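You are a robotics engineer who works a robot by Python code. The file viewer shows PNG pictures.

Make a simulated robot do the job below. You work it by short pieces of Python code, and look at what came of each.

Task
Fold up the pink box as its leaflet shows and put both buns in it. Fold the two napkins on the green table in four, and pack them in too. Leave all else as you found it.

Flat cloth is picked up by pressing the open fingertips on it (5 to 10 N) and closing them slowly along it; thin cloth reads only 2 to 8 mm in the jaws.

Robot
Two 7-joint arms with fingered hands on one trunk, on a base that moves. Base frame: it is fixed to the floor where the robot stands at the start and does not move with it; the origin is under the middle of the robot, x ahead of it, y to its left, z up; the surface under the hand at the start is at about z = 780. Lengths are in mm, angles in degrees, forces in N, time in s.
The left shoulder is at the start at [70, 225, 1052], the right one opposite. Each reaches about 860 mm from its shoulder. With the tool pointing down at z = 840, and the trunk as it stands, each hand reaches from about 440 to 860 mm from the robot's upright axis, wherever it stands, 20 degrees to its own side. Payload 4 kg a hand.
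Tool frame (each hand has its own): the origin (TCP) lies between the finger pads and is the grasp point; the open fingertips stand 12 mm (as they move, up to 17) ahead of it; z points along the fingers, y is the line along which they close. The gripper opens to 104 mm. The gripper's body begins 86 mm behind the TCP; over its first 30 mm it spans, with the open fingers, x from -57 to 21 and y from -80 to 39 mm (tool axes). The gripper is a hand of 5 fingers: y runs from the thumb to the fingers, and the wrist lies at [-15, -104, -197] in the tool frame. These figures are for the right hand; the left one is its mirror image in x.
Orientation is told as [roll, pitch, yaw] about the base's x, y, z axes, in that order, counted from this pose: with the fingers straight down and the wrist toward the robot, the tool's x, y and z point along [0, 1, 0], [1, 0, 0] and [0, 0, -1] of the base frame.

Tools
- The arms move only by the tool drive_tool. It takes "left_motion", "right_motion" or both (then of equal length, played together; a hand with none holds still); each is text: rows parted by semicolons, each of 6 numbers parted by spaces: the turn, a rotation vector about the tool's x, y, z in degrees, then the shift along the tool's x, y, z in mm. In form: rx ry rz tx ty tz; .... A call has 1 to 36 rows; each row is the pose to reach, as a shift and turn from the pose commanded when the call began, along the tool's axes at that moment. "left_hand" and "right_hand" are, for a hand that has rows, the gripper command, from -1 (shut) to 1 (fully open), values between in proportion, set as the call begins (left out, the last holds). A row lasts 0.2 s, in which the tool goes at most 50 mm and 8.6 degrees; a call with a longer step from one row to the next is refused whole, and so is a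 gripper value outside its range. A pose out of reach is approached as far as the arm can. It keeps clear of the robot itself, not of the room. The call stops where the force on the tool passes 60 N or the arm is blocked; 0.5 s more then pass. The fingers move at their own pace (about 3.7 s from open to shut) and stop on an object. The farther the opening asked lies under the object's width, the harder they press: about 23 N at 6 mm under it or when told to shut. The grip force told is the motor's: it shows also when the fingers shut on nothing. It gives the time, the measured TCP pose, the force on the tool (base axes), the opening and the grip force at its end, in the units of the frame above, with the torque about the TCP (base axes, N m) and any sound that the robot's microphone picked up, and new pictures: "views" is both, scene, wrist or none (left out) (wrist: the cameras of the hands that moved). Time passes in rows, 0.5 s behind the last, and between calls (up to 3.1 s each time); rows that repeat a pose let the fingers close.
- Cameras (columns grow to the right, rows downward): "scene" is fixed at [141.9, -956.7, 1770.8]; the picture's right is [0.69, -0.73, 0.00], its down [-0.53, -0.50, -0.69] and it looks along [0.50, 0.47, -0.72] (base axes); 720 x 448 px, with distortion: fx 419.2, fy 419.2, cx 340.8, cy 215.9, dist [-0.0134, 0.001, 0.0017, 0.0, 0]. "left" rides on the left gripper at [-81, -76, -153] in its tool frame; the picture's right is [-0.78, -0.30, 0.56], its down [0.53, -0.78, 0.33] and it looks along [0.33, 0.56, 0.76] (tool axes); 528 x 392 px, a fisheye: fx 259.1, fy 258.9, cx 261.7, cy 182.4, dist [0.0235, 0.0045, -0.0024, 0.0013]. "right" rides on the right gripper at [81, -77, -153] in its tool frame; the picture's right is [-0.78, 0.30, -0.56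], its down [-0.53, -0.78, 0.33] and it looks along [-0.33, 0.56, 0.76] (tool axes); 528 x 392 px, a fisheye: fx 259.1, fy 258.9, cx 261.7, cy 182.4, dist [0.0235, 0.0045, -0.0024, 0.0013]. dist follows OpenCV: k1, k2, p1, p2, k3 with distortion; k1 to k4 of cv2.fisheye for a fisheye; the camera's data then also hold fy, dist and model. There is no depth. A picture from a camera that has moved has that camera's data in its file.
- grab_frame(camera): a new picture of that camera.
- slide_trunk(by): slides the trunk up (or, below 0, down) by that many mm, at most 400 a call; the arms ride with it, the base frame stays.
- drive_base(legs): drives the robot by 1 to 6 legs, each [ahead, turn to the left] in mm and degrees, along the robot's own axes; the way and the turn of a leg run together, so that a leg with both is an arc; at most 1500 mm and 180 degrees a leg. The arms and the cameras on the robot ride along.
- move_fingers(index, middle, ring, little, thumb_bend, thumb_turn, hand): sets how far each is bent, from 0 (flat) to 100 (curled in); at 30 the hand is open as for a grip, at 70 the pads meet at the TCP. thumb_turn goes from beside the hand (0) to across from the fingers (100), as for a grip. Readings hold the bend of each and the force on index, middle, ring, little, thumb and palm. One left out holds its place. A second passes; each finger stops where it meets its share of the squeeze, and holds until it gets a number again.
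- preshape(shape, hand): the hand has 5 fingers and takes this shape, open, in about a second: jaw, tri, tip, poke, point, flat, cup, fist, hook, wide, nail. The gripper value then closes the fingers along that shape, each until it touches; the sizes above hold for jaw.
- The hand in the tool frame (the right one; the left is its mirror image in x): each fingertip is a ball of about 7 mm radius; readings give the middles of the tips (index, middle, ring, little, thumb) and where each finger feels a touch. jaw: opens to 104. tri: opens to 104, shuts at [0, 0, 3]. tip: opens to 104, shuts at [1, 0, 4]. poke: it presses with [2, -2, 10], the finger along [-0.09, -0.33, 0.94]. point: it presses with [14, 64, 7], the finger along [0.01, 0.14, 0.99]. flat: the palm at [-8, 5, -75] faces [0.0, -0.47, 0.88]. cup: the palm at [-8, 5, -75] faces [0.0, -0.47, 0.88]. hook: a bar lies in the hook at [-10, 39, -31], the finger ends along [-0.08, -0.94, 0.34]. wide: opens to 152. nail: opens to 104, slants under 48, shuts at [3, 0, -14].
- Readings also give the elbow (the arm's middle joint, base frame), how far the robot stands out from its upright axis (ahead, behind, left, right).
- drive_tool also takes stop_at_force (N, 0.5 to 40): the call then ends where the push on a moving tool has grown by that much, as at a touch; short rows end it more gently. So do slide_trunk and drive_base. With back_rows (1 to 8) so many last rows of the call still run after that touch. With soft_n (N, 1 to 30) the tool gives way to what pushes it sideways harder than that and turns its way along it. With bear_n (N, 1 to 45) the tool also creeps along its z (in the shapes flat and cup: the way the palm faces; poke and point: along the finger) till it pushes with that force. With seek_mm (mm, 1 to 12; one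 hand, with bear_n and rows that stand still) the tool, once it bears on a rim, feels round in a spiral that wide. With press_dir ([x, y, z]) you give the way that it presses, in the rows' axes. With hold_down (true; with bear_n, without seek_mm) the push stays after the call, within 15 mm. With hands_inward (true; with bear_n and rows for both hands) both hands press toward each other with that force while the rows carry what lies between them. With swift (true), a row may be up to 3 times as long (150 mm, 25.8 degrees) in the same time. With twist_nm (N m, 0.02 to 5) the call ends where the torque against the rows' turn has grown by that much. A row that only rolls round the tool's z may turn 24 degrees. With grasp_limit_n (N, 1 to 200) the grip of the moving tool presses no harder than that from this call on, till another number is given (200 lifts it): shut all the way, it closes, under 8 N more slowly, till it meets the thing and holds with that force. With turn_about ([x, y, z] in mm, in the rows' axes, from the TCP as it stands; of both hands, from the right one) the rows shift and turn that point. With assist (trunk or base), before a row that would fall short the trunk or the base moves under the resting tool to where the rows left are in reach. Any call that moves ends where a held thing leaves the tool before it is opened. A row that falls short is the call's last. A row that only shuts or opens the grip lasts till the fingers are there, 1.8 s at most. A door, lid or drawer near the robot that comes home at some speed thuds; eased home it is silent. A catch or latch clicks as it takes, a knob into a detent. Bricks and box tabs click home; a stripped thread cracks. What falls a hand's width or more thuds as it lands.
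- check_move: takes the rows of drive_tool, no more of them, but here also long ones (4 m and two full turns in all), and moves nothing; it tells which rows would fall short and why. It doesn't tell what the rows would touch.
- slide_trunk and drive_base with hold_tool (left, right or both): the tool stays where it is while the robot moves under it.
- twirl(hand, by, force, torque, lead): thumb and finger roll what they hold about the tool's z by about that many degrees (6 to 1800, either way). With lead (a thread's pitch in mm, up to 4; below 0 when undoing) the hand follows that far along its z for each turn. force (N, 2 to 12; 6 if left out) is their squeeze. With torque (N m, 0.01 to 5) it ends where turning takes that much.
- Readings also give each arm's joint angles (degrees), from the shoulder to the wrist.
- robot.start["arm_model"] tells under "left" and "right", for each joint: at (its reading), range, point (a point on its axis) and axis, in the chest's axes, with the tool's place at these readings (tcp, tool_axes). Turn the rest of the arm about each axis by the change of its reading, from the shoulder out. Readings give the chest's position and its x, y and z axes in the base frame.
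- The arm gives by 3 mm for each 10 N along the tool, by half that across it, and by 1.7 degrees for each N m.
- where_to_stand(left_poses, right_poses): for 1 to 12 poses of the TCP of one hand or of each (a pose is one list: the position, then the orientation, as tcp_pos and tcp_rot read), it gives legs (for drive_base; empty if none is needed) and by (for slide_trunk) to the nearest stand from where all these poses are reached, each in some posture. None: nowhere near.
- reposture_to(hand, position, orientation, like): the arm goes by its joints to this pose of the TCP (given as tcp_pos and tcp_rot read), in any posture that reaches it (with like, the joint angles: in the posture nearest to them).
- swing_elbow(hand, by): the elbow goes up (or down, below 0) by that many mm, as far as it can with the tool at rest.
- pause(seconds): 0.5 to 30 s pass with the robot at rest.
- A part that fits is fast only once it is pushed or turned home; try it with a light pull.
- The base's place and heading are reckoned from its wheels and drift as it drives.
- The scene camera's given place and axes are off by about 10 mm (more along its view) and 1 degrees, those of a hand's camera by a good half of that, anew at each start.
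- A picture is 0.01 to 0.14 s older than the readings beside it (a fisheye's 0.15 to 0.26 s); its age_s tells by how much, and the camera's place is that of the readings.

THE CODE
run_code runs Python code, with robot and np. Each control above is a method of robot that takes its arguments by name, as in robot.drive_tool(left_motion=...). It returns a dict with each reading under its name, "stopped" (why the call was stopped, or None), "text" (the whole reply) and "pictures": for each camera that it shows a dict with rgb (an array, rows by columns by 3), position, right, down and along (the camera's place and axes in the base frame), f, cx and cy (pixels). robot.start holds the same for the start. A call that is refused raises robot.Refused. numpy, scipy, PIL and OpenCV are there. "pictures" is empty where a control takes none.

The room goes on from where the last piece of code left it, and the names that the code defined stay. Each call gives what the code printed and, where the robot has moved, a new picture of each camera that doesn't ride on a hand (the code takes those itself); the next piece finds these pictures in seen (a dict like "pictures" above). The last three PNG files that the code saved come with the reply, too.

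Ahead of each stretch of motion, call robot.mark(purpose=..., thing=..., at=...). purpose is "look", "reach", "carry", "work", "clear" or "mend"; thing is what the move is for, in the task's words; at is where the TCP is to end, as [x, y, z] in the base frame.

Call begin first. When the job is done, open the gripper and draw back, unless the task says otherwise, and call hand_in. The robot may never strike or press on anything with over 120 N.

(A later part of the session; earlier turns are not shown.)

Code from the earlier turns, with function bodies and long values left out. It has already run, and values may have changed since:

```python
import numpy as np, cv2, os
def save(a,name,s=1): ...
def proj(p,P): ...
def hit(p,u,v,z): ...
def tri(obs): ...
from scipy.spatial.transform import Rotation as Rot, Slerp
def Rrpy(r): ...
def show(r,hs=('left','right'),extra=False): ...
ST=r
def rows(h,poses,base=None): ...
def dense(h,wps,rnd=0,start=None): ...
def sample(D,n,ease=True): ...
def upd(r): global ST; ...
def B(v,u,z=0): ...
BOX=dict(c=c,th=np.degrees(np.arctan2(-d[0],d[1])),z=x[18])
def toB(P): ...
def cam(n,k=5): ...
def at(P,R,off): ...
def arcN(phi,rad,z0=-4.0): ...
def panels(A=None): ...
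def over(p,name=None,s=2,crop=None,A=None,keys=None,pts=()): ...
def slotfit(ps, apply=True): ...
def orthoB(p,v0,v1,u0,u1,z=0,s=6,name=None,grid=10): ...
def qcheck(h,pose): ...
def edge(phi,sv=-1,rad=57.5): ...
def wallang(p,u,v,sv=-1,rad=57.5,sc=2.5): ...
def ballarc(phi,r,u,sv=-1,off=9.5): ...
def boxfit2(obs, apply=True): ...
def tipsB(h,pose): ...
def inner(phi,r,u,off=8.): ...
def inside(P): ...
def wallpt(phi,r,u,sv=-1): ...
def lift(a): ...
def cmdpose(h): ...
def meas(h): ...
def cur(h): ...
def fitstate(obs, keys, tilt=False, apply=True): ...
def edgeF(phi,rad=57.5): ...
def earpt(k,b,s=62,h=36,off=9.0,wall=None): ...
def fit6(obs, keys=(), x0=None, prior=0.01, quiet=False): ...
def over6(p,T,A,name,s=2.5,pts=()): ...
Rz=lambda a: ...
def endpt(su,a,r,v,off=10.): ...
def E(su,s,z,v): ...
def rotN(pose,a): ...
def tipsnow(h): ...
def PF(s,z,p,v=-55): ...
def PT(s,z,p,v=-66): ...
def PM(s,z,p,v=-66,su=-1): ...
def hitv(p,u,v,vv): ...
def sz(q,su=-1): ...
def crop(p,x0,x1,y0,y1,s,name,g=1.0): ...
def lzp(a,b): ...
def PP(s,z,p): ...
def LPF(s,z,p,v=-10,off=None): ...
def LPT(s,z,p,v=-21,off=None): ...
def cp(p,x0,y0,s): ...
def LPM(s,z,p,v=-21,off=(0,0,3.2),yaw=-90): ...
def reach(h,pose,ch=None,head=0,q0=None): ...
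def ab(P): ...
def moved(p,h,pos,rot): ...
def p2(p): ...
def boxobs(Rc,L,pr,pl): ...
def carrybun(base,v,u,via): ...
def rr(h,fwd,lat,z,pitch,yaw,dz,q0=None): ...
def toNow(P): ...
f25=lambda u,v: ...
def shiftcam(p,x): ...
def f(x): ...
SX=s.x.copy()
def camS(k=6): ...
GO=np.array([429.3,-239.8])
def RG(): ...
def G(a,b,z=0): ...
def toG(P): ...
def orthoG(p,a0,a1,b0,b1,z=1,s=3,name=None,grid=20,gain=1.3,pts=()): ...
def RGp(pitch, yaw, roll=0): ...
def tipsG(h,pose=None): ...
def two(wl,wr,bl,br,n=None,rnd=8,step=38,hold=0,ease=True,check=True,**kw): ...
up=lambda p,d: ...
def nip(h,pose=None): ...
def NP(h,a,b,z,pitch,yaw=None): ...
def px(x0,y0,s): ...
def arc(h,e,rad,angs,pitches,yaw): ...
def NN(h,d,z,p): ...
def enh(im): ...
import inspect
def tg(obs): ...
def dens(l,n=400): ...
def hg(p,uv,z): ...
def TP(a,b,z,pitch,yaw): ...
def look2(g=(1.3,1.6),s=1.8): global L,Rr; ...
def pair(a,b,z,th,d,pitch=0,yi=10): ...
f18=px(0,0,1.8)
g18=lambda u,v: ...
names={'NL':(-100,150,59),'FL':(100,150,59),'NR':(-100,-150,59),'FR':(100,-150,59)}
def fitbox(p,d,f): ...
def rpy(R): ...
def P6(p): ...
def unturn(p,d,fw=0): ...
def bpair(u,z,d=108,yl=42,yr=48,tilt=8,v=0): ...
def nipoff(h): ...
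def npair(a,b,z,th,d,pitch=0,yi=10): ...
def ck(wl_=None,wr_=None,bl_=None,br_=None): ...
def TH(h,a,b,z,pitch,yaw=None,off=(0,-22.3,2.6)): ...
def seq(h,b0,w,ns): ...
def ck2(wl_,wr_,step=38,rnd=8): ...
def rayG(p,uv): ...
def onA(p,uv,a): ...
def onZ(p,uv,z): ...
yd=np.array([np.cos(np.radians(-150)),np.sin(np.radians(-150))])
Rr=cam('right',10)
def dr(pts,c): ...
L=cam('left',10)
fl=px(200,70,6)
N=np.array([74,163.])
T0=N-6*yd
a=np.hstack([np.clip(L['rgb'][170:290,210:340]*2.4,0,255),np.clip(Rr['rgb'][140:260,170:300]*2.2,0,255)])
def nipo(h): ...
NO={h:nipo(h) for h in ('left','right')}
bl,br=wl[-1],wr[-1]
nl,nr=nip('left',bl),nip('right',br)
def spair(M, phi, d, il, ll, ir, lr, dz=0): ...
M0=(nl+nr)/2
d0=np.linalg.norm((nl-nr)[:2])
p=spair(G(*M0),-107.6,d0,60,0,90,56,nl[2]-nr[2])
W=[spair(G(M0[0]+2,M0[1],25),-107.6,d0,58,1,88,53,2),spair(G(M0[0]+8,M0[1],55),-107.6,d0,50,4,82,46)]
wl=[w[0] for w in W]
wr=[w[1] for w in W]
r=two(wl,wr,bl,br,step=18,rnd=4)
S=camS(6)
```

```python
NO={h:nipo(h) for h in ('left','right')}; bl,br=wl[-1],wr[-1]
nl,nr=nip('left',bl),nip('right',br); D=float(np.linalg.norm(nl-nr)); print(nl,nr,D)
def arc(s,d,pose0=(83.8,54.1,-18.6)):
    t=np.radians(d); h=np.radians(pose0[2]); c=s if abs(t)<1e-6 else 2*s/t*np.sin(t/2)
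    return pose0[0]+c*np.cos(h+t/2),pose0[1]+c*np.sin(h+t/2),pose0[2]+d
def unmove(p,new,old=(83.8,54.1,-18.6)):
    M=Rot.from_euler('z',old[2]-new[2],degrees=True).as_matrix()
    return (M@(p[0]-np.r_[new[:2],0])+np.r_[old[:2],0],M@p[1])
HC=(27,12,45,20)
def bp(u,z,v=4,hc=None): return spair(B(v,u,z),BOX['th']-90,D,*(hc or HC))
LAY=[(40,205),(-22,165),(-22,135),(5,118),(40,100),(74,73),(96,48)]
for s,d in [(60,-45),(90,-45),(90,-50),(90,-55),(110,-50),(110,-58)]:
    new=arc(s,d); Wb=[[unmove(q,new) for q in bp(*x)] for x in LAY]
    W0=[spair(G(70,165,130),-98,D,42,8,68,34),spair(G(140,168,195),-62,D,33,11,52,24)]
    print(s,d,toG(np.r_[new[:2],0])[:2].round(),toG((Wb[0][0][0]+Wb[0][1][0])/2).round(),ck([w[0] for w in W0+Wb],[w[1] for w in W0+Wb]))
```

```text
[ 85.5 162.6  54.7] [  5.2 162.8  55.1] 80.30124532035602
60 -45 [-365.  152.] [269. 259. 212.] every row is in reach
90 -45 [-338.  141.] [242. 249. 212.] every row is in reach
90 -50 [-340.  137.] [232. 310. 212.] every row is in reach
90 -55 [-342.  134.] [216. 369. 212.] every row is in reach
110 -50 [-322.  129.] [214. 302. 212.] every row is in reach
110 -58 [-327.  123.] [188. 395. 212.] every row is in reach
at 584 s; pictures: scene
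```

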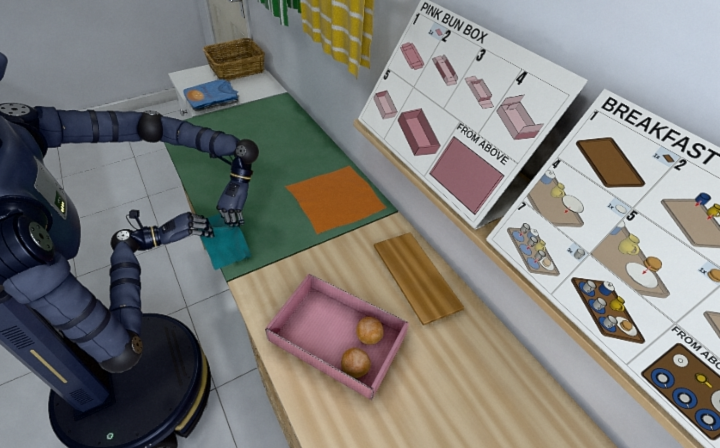

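```python
new=arc(70,-45)
W=[spair(G(68,165,130),-100,D,42,8,68,34),spair(G(135,185,190),-66,D,33,11,52,24),[unmove(q,new) for q in bp(60,205)]]
wl=[w[0] for w in W]; wr=[w[1] for w in W]
robot.mark(purpose='carry',thing='teal napkin',at=list(wr[-1][0]))
r=two(wl,wr,bl,br,step=30,rnd=14)
look2()
S=camS(6); crop(S,190,330,110,250,7,'s.png',1.4)
```

```text
t 588.8 stopped: None
  left [750.4, -28.6, 996.0] [-9.9, -6.7, -58.2] F [-0.3, -4.4, 0.3] w 0.0 gf 14.5 ff [0.0, 0.0, 0.0, 0.1, 0.1, 0.1]
    tips [[-4.3, 3.8, 4.1], [10.9, 2.6, 4.6], [27.4, -0.4, 1.2], [42.2, 1.6, -12.1], [0.9, -8.9, 4.4]] bend [69.0, 71.0, 72.0, 72.0, 70.0, 100.0] q [80.6, 39.5, -74.0, 78.1, 92.7, -55.0, -3.0] elb [534.0, 346.0, 1134.0]
  right [716.6, -95.3, 990.1] [14.0, -14.4, 11.2] F [-1.4, 0.1, -3.3] w 0.0 gf 0.1 ff [0.0, 0.0, 0.1, 0.0, 0.1, 0.0]
    tips [[5.8, 2.3, 0.6], [-9.8, 1.7, -2.2], [-28.2, 11.0, 0.9], [-45.6, 20.8, -9.6], [0.2, -8.9, 3.0]] bend [72.0, 73.0, 68.0, 59.0, 69.0, 100.0] q [57.4, 9.3, -43.2, 83.1, 43.2, -66.2, 21.3] elb [335.1, -310.0, 1007.0]
  > left joints allow a turn about the tool's z of: [60.0, -150.0]
  > right joints allow a turn about the tool's z of: [100.0, -80.0]
at 589 s; pictures: scene, lr.png, s.png
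```

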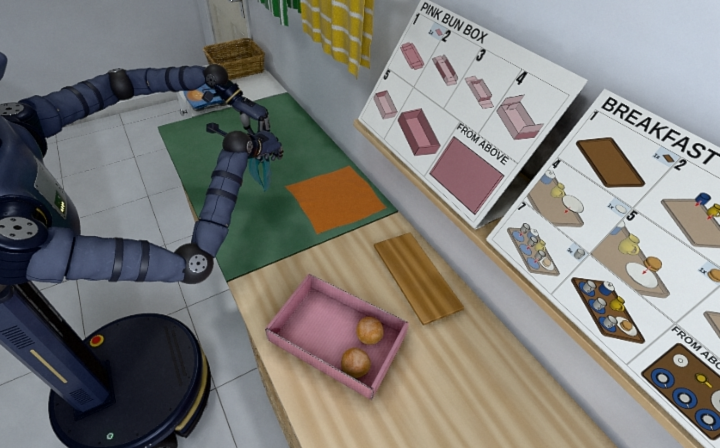

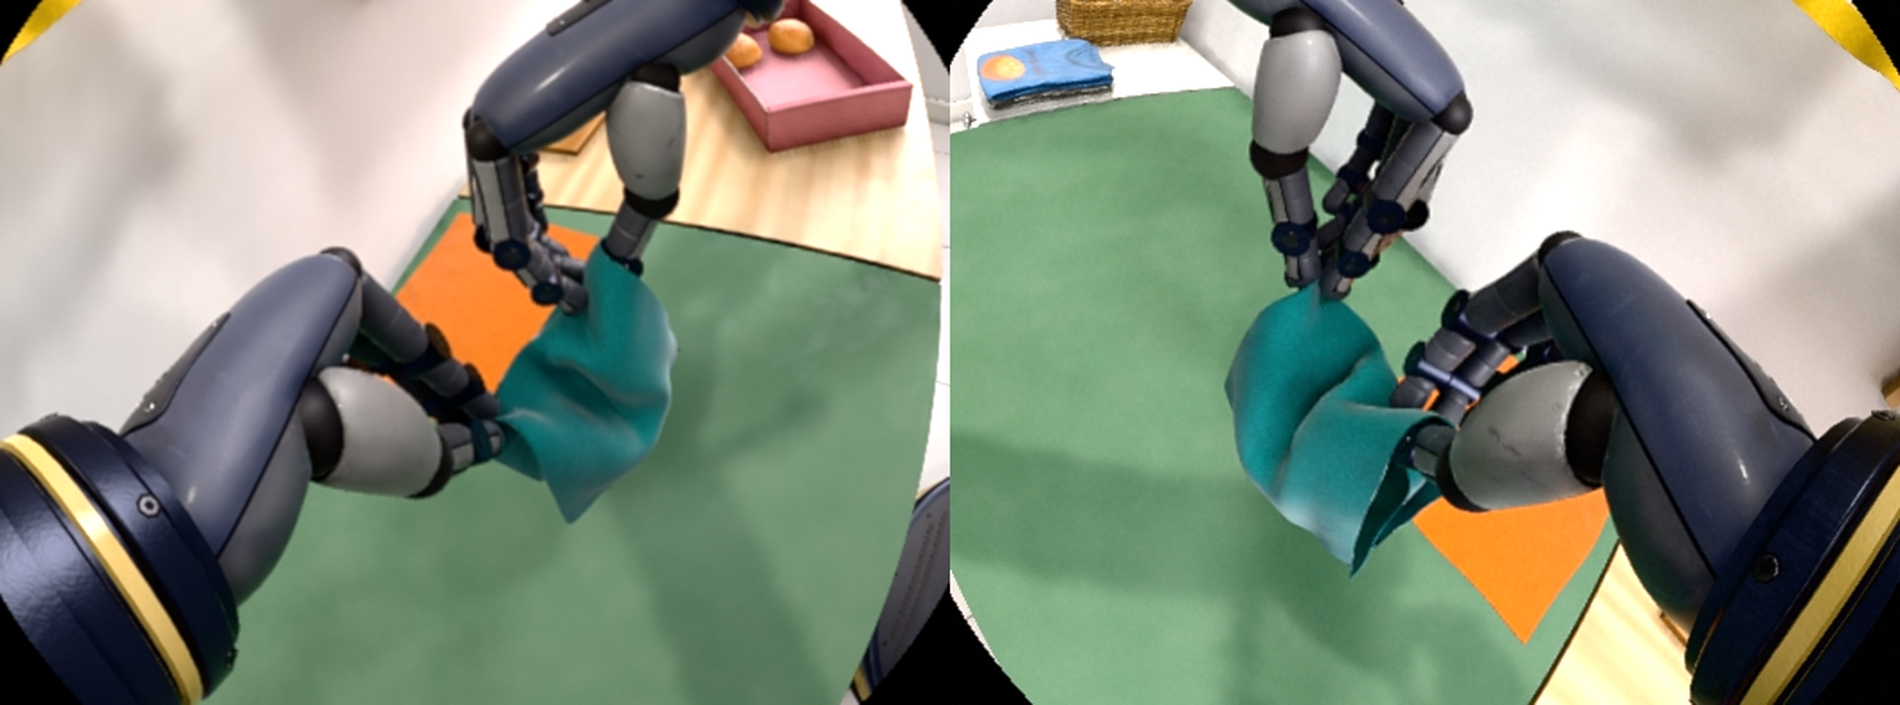

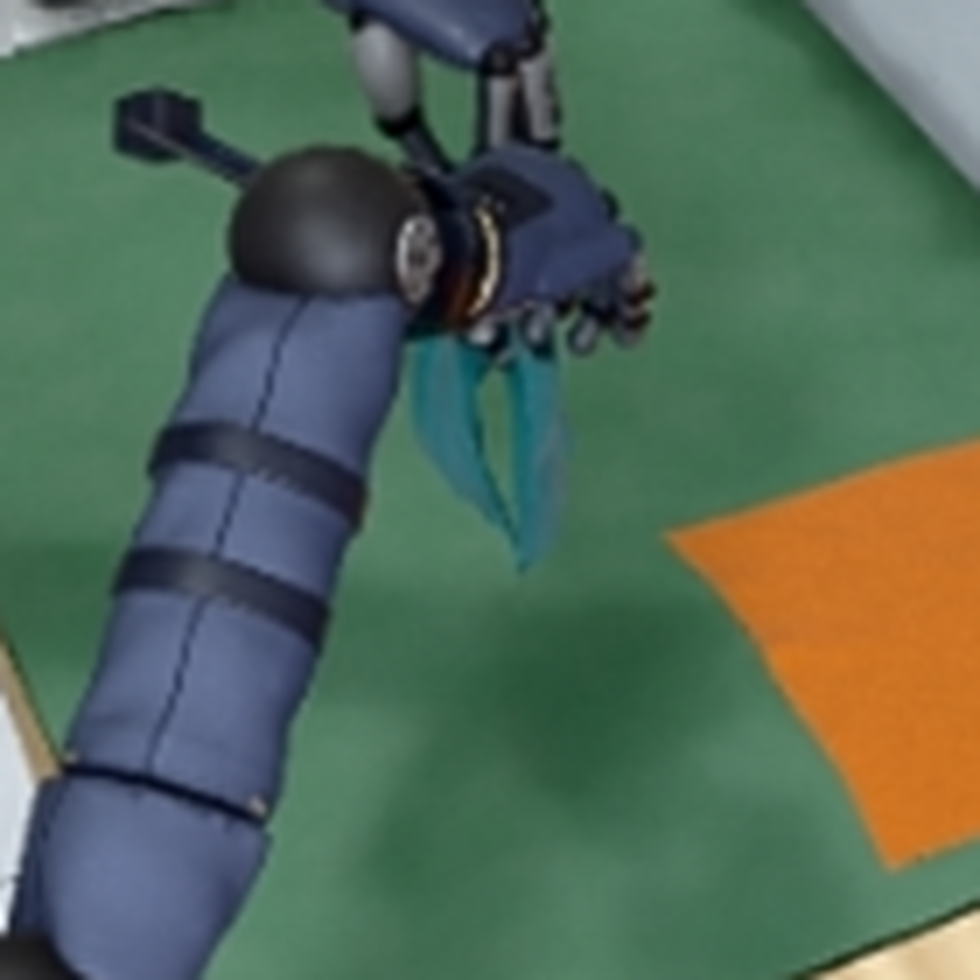

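```python
Mb=B(4,60,205)
robot.mark(purpose='carry',thing='teal napkin',at=[float(x) for x in bp(60,205)[1][0]])
r=upd(robot.drive_base(legs=[[70,-45]])); show(r,extra=True)
print([l for l in r['text'].split('\n') if l.startswith(('robot x','chest'))],new)
look2(g=(1.1,1.3),s=1.8)
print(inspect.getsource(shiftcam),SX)
```

```text
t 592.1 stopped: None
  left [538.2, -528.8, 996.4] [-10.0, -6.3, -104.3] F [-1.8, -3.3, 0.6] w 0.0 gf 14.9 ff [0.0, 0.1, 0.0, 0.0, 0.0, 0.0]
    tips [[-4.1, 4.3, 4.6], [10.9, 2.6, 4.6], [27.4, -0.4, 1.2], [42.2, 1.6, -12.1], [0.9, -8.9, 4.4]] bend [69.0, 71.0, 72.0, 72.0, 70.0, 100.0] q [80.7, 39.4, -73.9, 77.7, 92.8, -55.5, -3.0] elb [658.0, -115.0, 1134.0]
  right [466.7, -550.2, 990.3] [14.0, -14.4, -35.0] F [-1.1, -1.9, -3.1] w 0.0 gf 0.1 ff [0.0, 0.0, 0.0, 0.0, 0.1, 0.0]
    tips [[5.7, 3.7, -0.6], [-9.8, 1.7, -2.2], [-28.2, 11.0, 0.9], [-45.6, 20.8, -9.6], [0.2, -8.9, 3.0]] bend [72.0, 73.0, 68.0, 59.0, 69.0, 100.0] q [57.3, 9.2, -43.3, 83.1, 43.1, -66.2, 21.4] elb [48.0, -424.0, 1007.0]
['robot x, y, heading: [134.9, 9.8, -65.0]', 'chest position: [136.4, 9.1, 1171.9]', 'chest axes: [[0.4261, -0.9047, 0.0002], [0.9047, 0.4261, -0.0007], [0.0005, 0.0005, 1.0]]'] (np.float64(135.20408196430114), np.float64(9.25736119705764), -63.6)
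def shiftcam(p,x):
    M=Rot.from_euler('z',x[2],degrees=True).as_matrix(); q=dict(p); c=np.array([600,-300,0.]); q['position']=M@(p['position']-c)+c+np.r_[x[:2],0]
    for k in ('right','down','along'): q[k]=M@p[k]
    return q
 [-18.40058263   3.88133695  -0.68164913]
at 593 s; pictures: scene, lr.png
```

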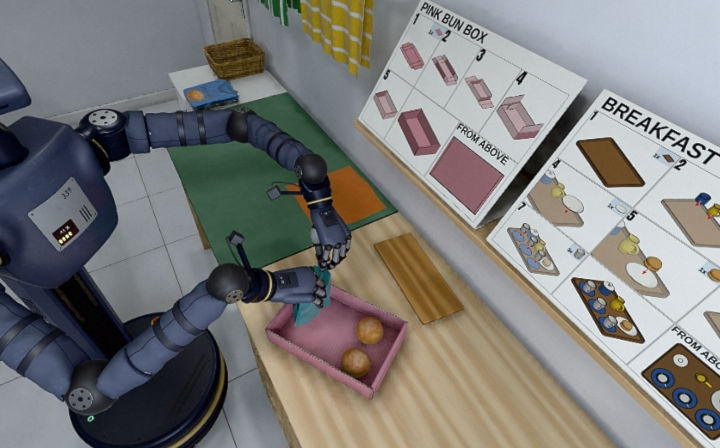

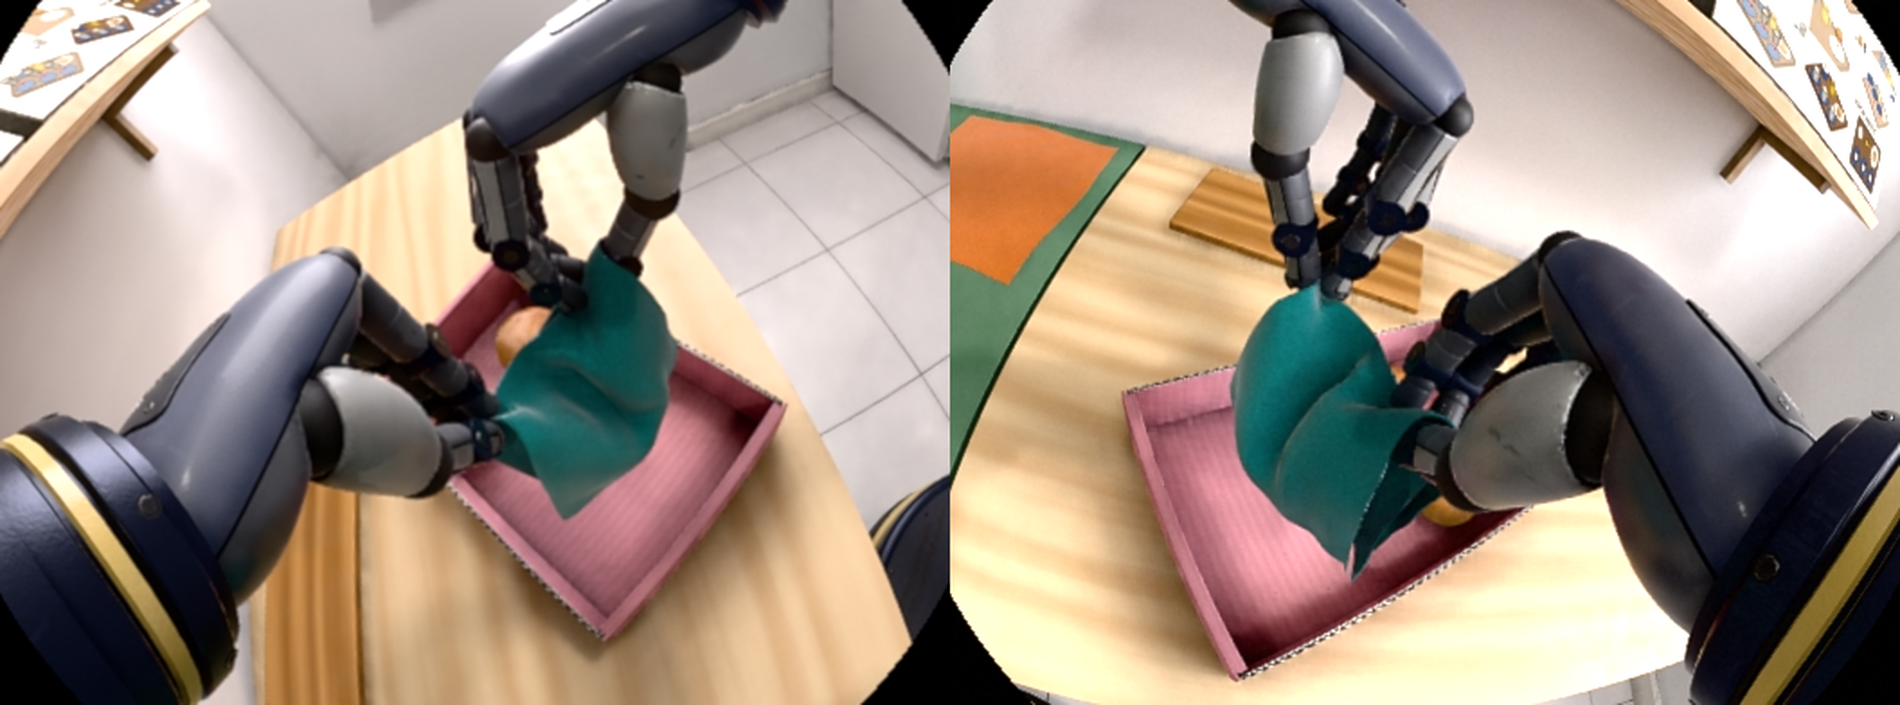

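```python
BOX1=dict(BOX); SX1=SX.copy(); GO1=np.array(GO)
def fitbox2(d):
    obs=[(p,(q[0]+.5)*2.5-.5,(q[1]+.5)*2.5-.5,None,names[k]) for p,k,q in d]; fitstate(obs,[])
fitbox2([(L,'FL',f18(606,641)),(L,'NL',f18(787,404)),(Rr,'FL',g18(1122,392)),(Rr,'NL',g18(1240,680))])
print('FL',toB(tri([(L,*f18(606,641)),(Rr,*g18(1122,392))])[0]).round(1),'NL',toB(tri([(L,*f18(787,404)),(Rr,*g18(1240,680))])[0]).round(1))
def tb(obs): X,e=tri(obs); return toB(X).round(1),np.round(e,1)
print('loop corner',tb([(L,*f18(568,520)),(Rr,*g18(1230,385))]),'open corner',tb([(L,*f18(679,350)),(Rr,*g18(1353,580))]))
for h in ('left','right'): p=meas(h); print(h,toB(p[0]+p[1]@NO[h]).round(1))
# register the scene camera and the green table to this stand
def regscene(B0,B1,SX0):
    dth=B1['th']-B0['th']; M=Rot.from_euler('z',dth,degrees=True).as_matrix()[:2,:2]; c=np.array([600,-300.])
    return np.r_[M@(c+SX0[:2]-B0['c'])+B1['c']-c,SX0[2]+dth]
SX=regscene(BOX1,BOX,SX1); print(SX)
S=camS(8); crop(S,255,415,255,405,6,'s.png',1.2)
```

```text
[ 513.5 -599.4   12.7] {} [-1.8  0.7  0.9 -2.9 -0.6 -2.5  0.4  0.8]
FL [ 98.8 150.3  55.1] NL [-99.6 149.9  50.7]
loop corner (array([ 52. ,  91.2, 111.2]), array([0.3, 0.3])) open corner (array([-76.9,  72.9,  93.7]), array([1.1, 1.1]))
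left [ 41.5  65.4 208.6]
right [-37.8  61.2 205.8]
[-24.34188044  -2.79160454  -1.2623384 ]
at 593 s; pictures: s.png
```

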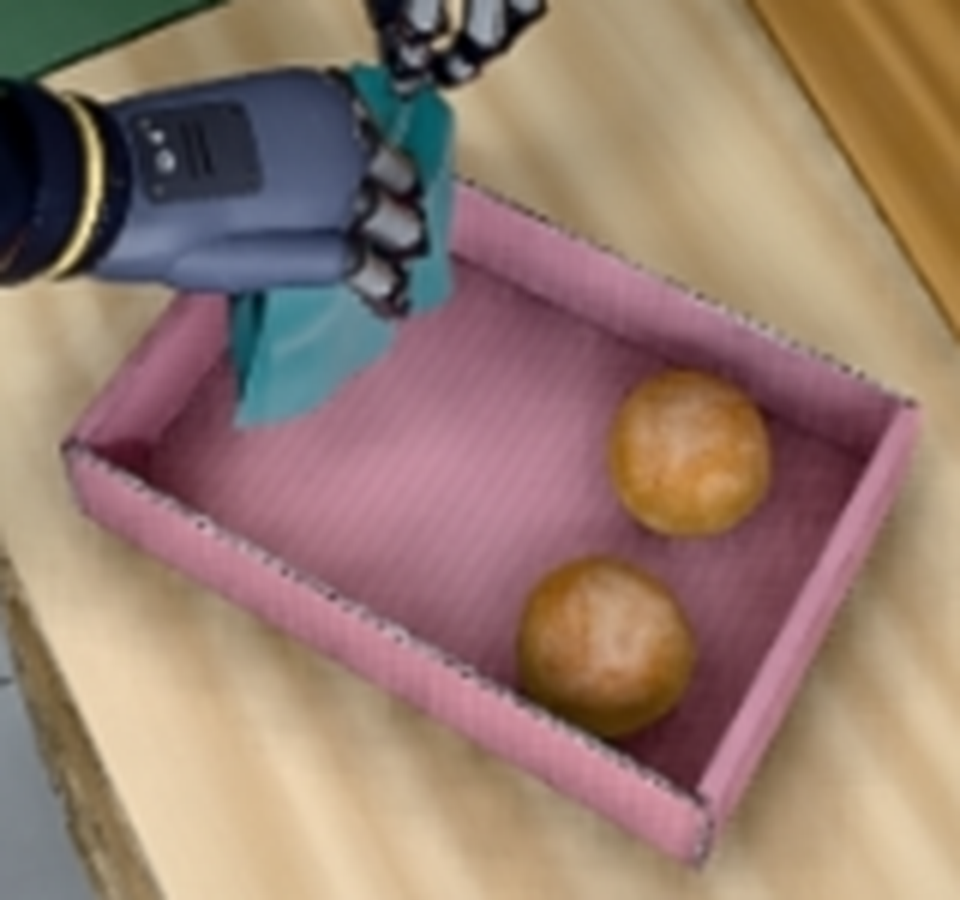

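```python
bl,br=cur('left'),cur('right'); D=83.
for u0 in (-62,-50,-40,-28):
    LAY=[(u0+25,190),(u0,170),(u0+6,148),(max(-25,u0+22),124),(12,104),(46,88),(78,66),(99,46)]
    W=[bp(*x,v=7) for x in LAY]; wl=[w[0] for w in W]; wr=[w[1] for w in W]
    t=ck(wl,wr); print(u0,t)
    if t.startswith('every'): break
assert t.startswith('every')
robot.mark(purpose='carry',thing='teal napkin',at=list(wr[-1][0]))
r=two(wl,wr,bl,br,step=19,rnd=6)
look2(g=(1.2,1.4),s=1.8)
S=camS(6); crop(S,255,415,255,405,6,'s.png',1.2)
for h in ('left','right'): p=meas(h); print(h,[toB(p[0]+p[1]@np.array(t)).round().tolist() for t in ST[h+'_fingertips']])
```

```text
-62 left hand would fall short: row 2, 3 (row 2: the arm is stretched; short by 14.0 mm and 0.0 degrees
-50 every row is in reach
t 598.7 stopped: None
  left [537.5, -495.0, 833.4] [-10.5, -5.4, -103.9] F [-1.0, -3.1, 2.9] w 0.0 gf 15.2 ff [0.1, 0.0, 0.1, 0.0, 0.0, 0.0]
    tips [[-4.1, 4.3, 4.6], [10.9, 2.6, 4.6], [27.4, -0.4, 1.2], [42.2, 1.6, -12.1], [0.9, -8.9, 4.4]] bend [69.0, 71.0, 72.0, 72.0, 70.0, 100.0] q [64.2, 41.7, -76.9, 78.8, 88.3, -40.6, -8.3] elb [655.0, -84.0, 1063.0]
  right [461.7, -514.2, 829.7] [14.4, -13.8, -34.1] F [1.0, -0.7, -0.4] w 0.0 gf 0.1 ff [0.1, 0.0, 0.0, 0.0, 0.1, 0.0]
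    tips [[5.7, 3.7, -0.6], [-9.8, 1.7, -2.2], [-28.2, 11.0, 0.9], [-45.6, 20.8, -9.6], [0.2, -8.9, 3.0]] bend [72.0, 73.0, 68.0, 59.0, 69.0, 100.0] q [40.3, 9.2, -46.6, 80.9, 35.3, -50.8, 16.9] elb [22.0, -369.0, 931.0]
  > left joints allow a turn about the tool's z of: [70.0, -160.0]
  > right joints allow a turn about the tool's z of: [60.0, -90.0]
left [[40.0, 95.0, 47.0], [54.0, 89.0, 44.0], [70.0, 84.0, 45.0], [85.0, 76.0, 55.0], [50.0, 104.0, 45.0]]
right [[-26.0, 96.0, 50.0], [-38.0, 86.0, 47.0], [-43.0, 67.0, 42.0], [-52.0, 48.0, 50.0], [-36.0, 101.0, 42.0]]
at 599 s; pictures: scene, lr.png, s.png
```

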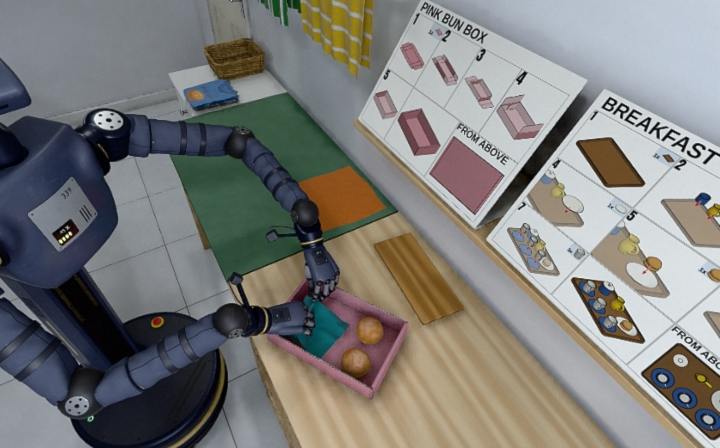

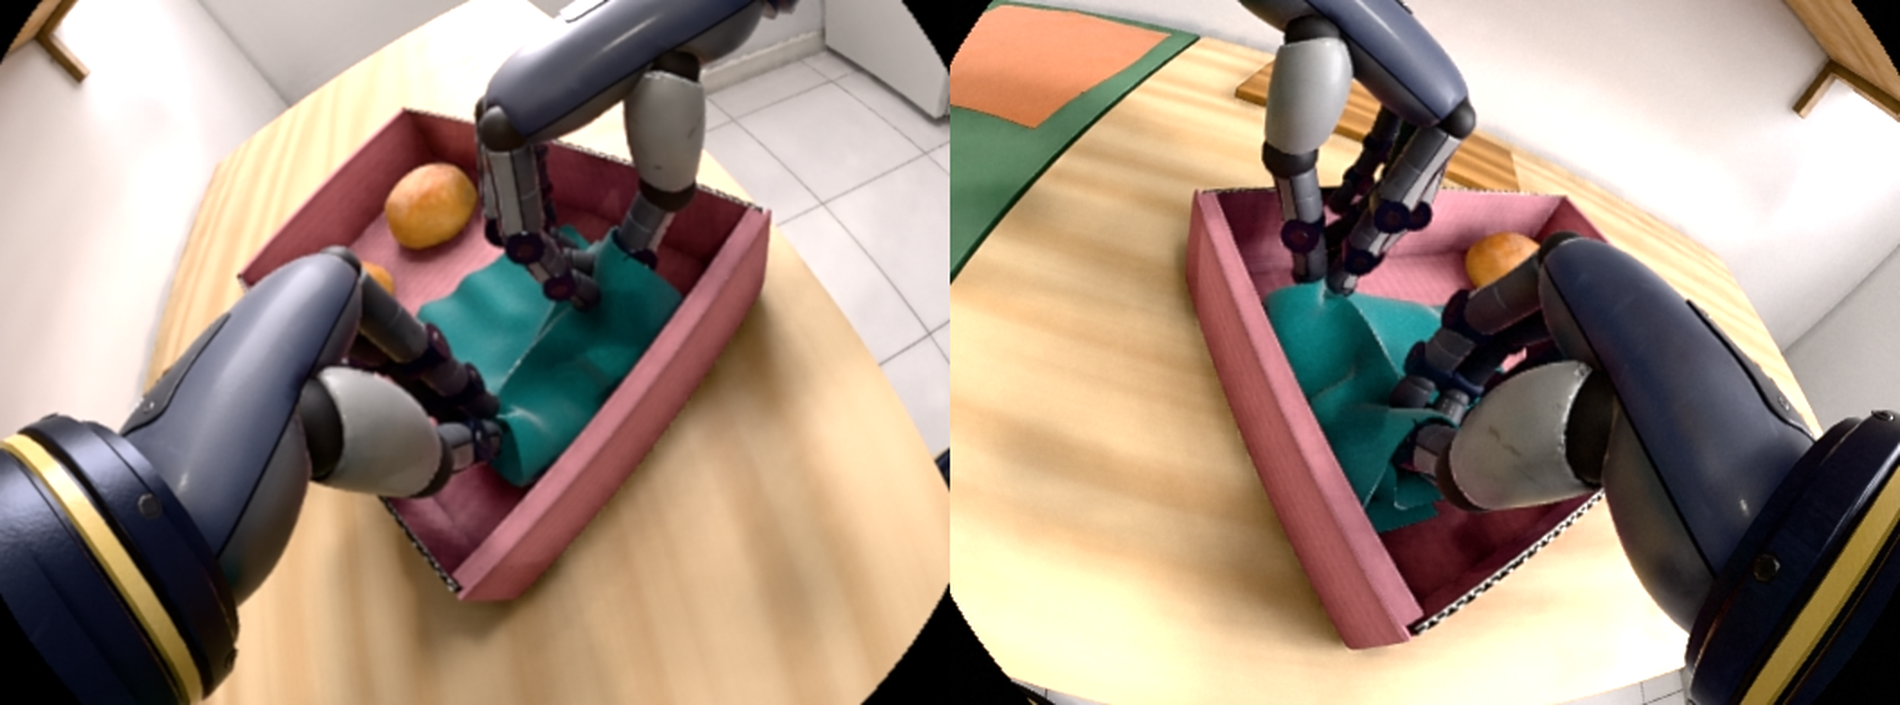

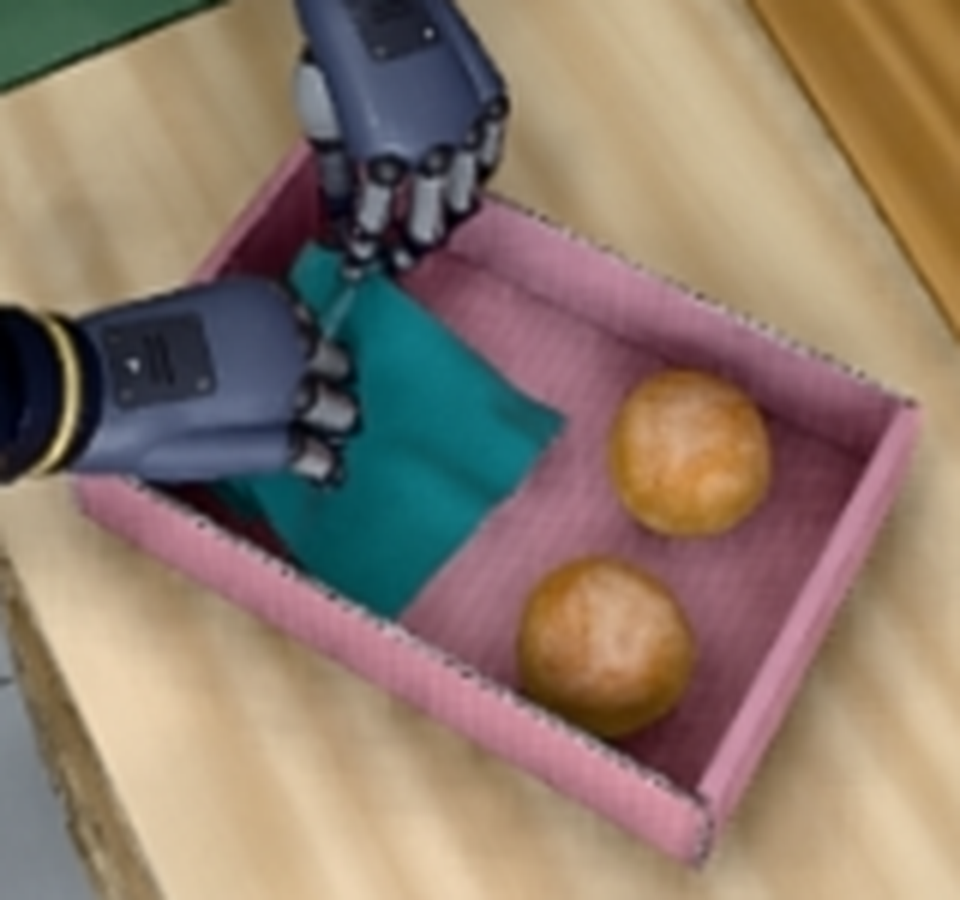

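```python
import inspect
look2()
```

```text
at 599 s; pictures: lr.png
```

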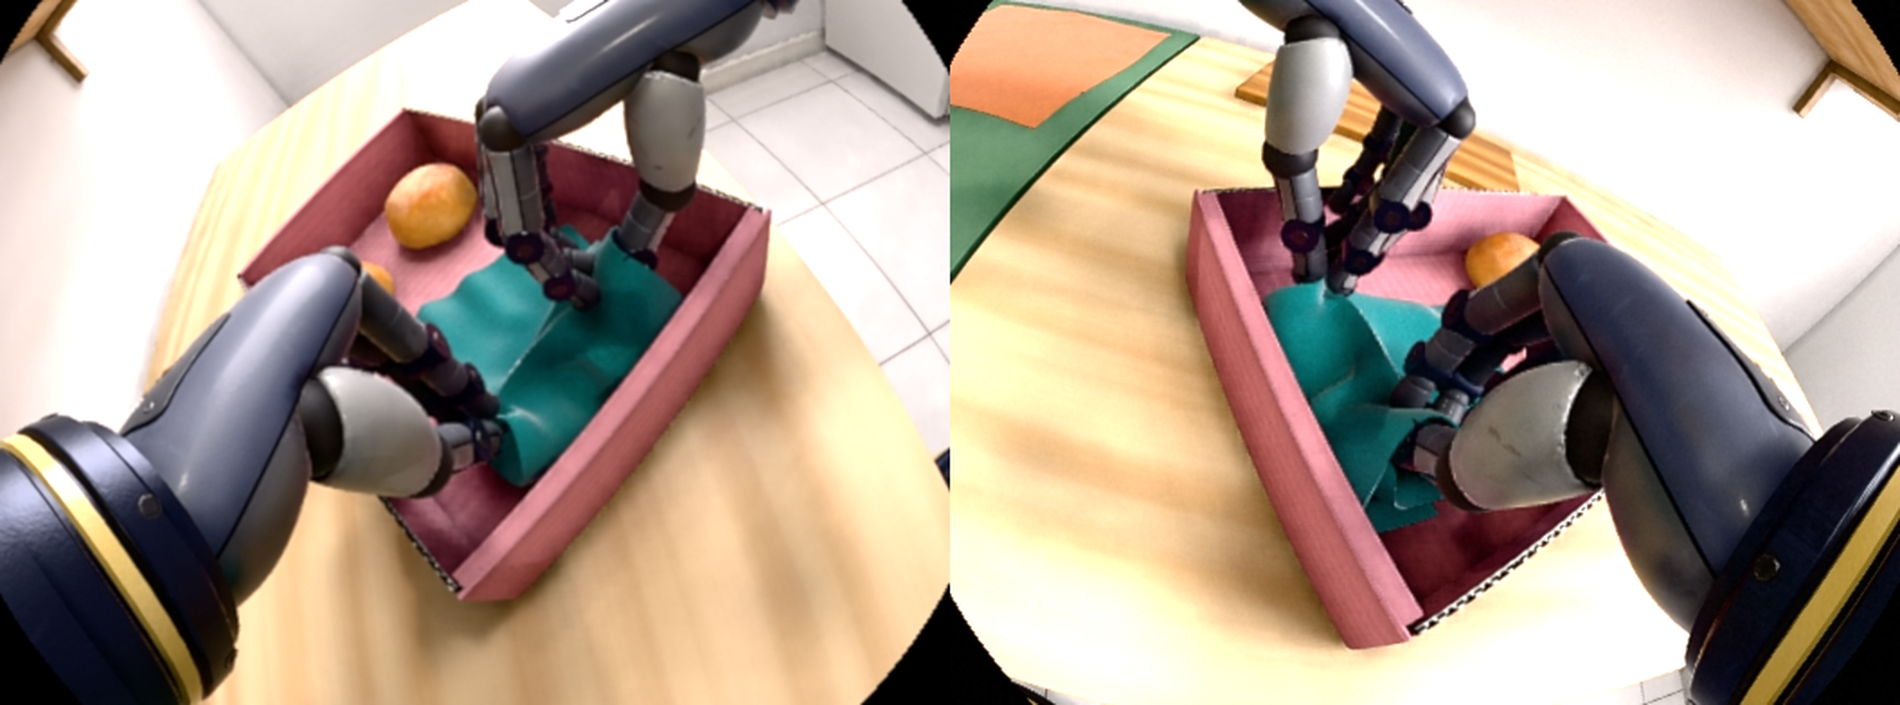

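```python
L=cam('left',12);Rr=cam('right',12);S=camS(10)
crop(L,210,410,100,290,5,'a.png',1.7); crop(Rr,160,340,130,320,5,'b.png',2.2)
c=proj(S,B(0,60,20)); print(c); x0,y0=int(c[0])-60,int(c[1])-60
crop(S,x0,x0+120,y0,y0+120,8,'c.png',1.2)
print(HC,D,NO)
```

```text
[317.2317064  322.30525039]
(27, 12, 45, 20) 83.0 {'left': array([ 1.6 , -3.07,  4.55]), 'right': array([-0.46, -4.5 ,  0.61])}
at 599 s; pictures: a.png, b.png, c.png
```

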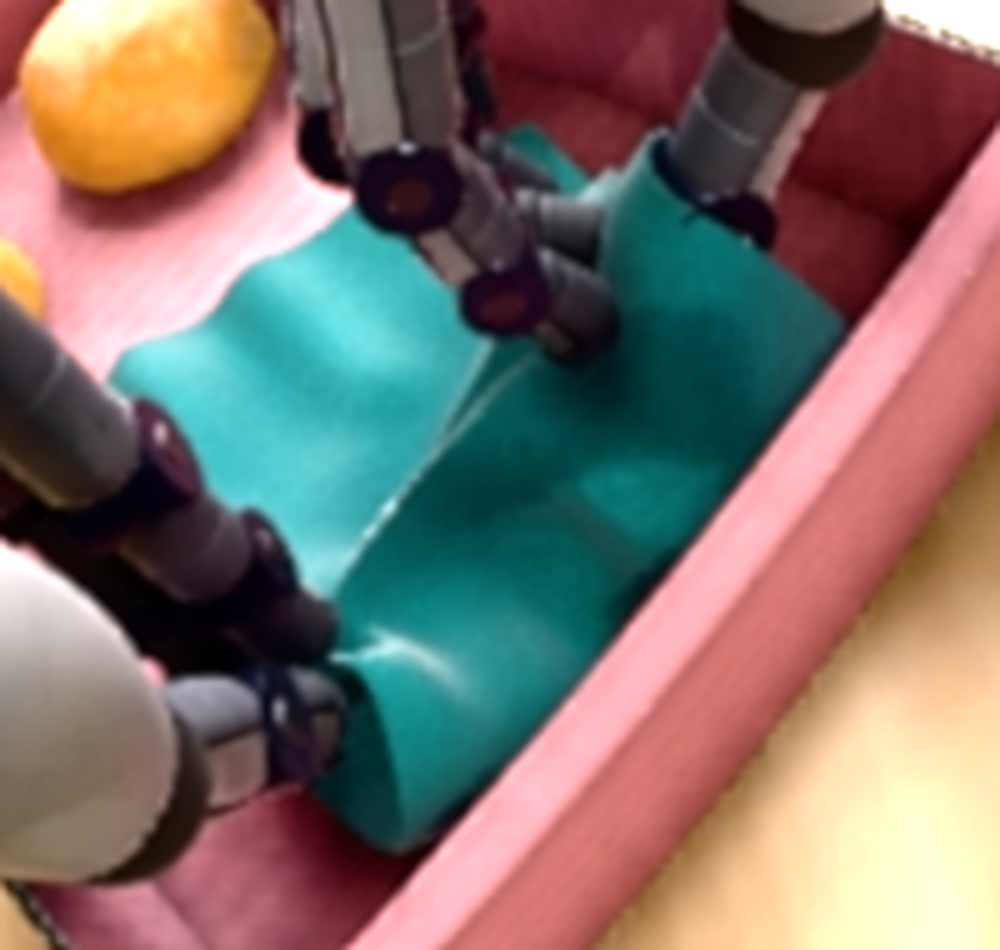

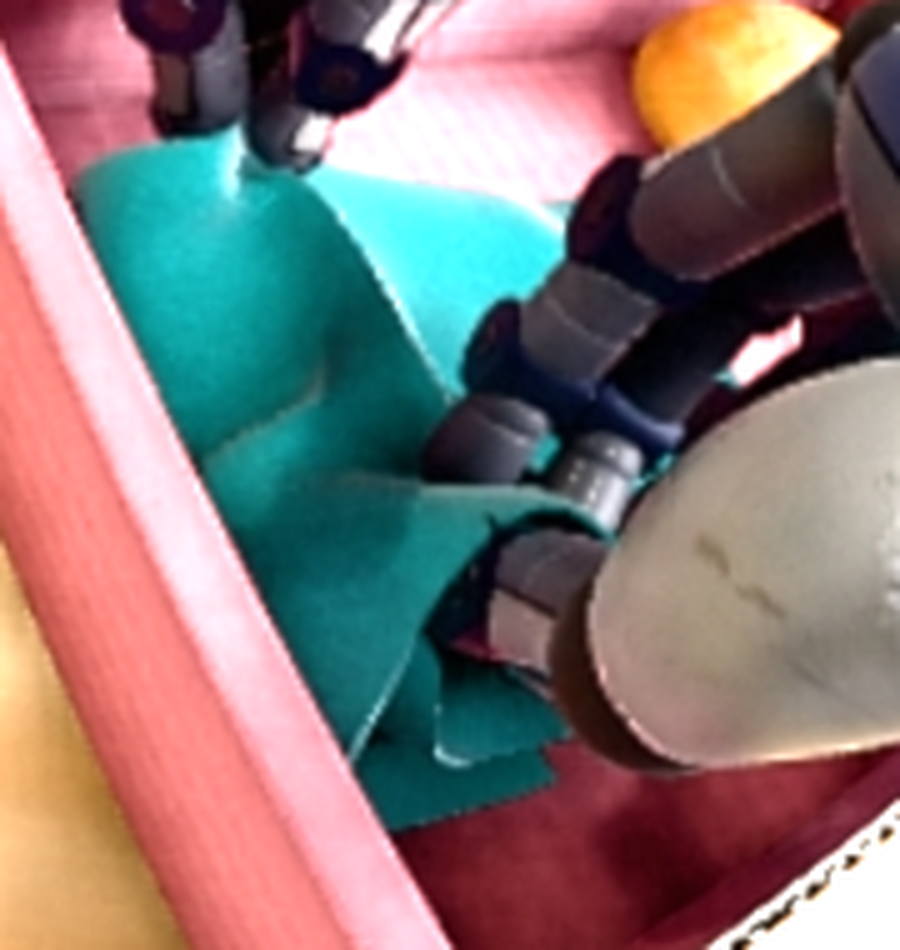

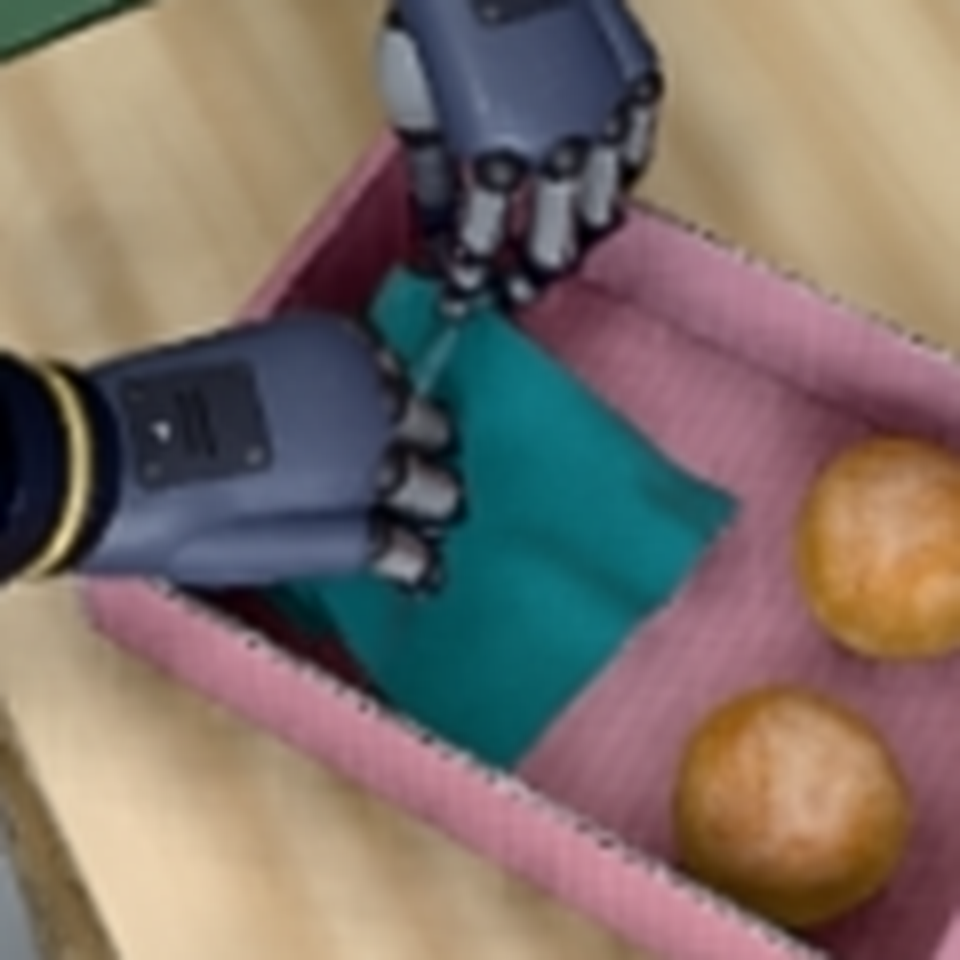

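```python
f=px(160,130,5)
for uv in [(550,775),(565,738),(390,830),(440,760)]: print(toB(hit(Rr,*f(*uv),BOX['z']+4)).round())
bl,br=wl[-1],wr[-1]
P=[bp(u,z,v=7) for u,z in [(100,110),(120,190),(175,205),(205,185)]]
wl=[p[0] for p in P]; wr=[p[1] for p in P]
robot.mark(purpose='mend',thing='teal napkin',at=[float(x) for x in wl[-1][0]])
r=two(wl,wr,bl,br,rnd=25,step=26)
look2()
```

```text
[-67.  83.   4.]
[-62.  77.   4.]
[-62. 114.   4.]
[-56. 100.   4.]
t 601.4 stopped: None
  left [514.8, -391.5, 972.9] [-10.7, -5.3, -103.8] F [-3.7, -4.1, 0.6] w 0.0 gf 14.7 ff [0.0, 0.0, 0.0, 0.1, 0.0, 0.0]
    tips [[-4.1, 4.3, 4.6], [10.9, 2.6, 4.6], [27.4, -0.4, 1.2], [42.2, 1.6, -12.1], [0.9, -8.9, 4.4]] bend [69.0, 71.0, 72.0, 72.0, 70.0, 100.0] q [74.3, 61.4, -73.8, 110.8, 86.8, -51.4, 11.4] elb [695.0, 7.0, 1130.0]
  right [438.3, -410.0, 969.8] [14.3, -13.9, -34.1] F [1.6, -0.2, -1.5] w 0.0 gf 0.0 ff [0.1, 0.0, 0.0, 0.0, 0.1, 0.0]
    tips [[5.7, 3.7, -0.6], [-9.8, 1.7, -2.2], [-28.2, 11.0, 0.9], [-45.6, 20.8, -9.6], [0.2, -8.9, 3.0]] bend [72.0, 73.0, 68.0, 59.0, 69.0, 100.0] q [49.2, 13.4, -53.0, 111.0, 32.5, -75.0, 42.3] elb [15.0, -406.0, 969.0]
  > left joints allow a turn about the tool's z of: [170.0, -160.0]
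  > right joints allow a turn about the tool's z of: [60.0, -200.0]
at 602 s; pictures: scene, lr.png
```

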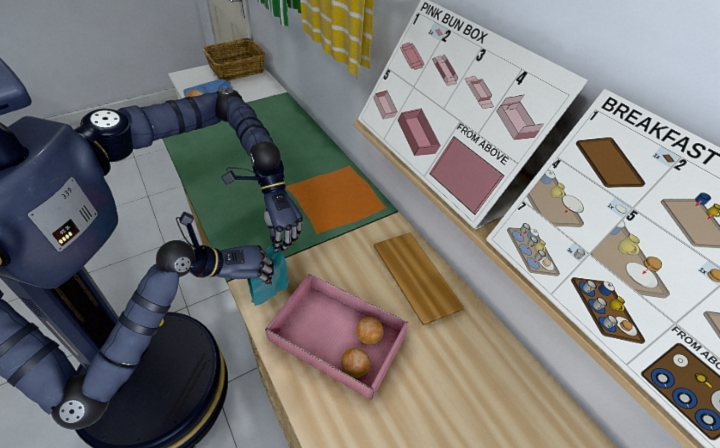

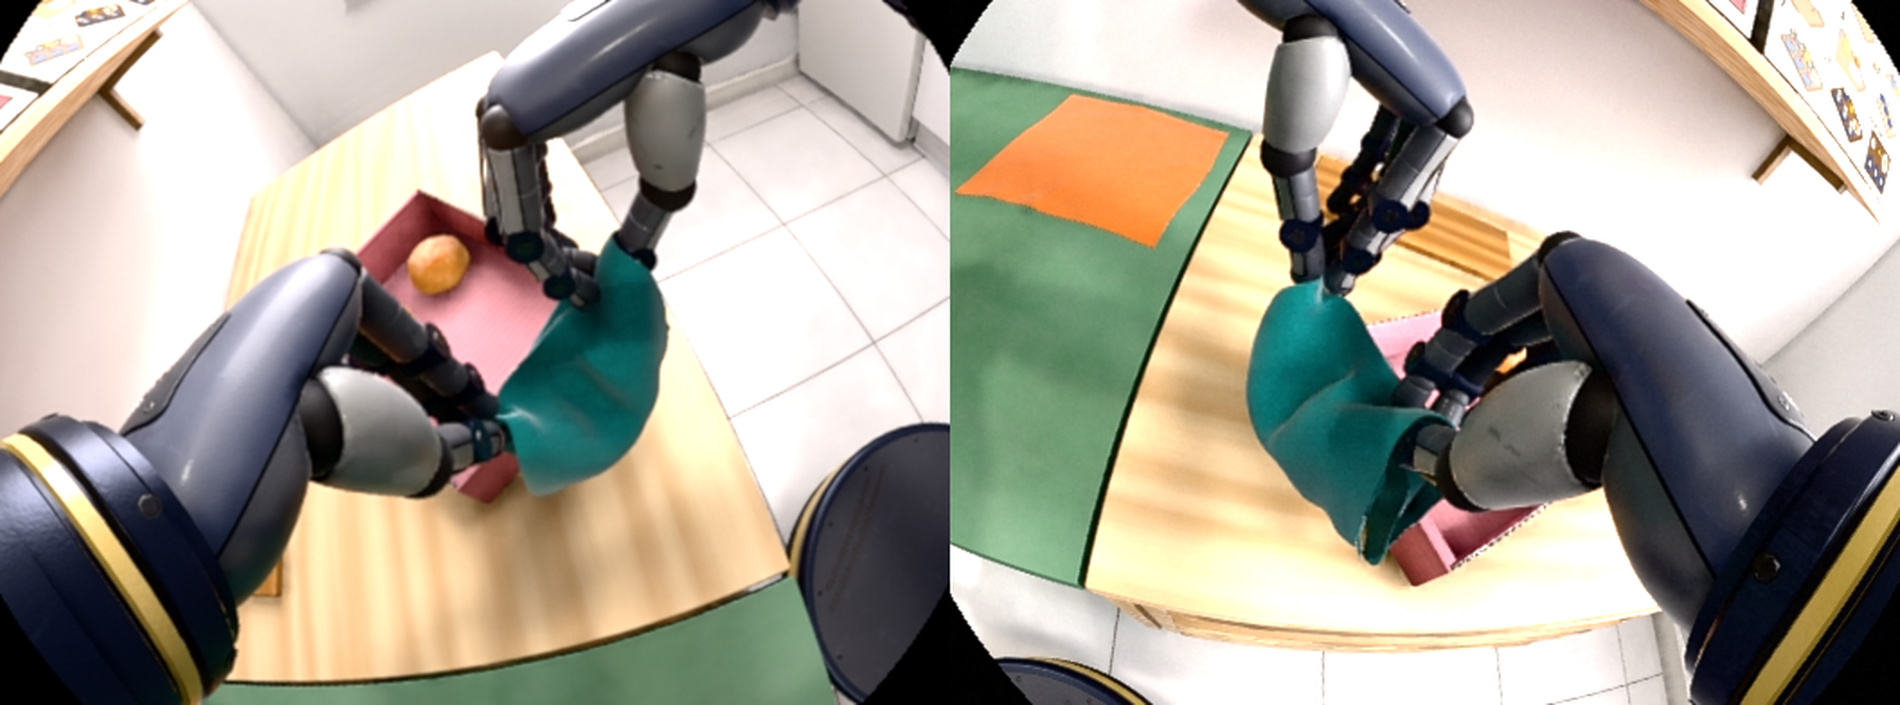

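```python
L=cam('left',12);Rr=cam('right',12);S=camS(10)
crop(L,240,400,120,290,5,'a.png',1.7); crop(Rr,150,310,140,330,5,'b.png',2.2)
c=proj(S,B(0,205,120)); print(c); x0,y0=int(c[0])-45,int(c[1])-45
crop(S,x0,x0+90,y0,y0+90,10,'c.png',1.5)
fS=px(x0,y0,10)
for v in (48,-34):
  for z in (185,120,55):
    q=proj(S,B(v,205,z)); print(v,z,((q-[x0,y0]+.5)*10).round(), ((proj(Rr,B(v,205,z))-[150,140]+.5)*5).round(),((proj(L,B(v,205,z))-[240,120]+.5)*5).round())
```

```text
[267.72825688 276.03723665]
48 185 [549. 165.] [286.  59.] [137. 578.]
48 120 [574. 327.] [201. 285.] [274. 686.]
48 55 [597. 476.] [147. 441.] [360. 753.]
-34 185 [344. 391.] [532. 476.] [473. 186.]
-34 120 [379. 551.] [388. 644.] [537. 371.]
-34 55 [412. 697.] [298. 747.] [575. 492.]
at 602 s; pictures: a.png, b.png, c.png
```

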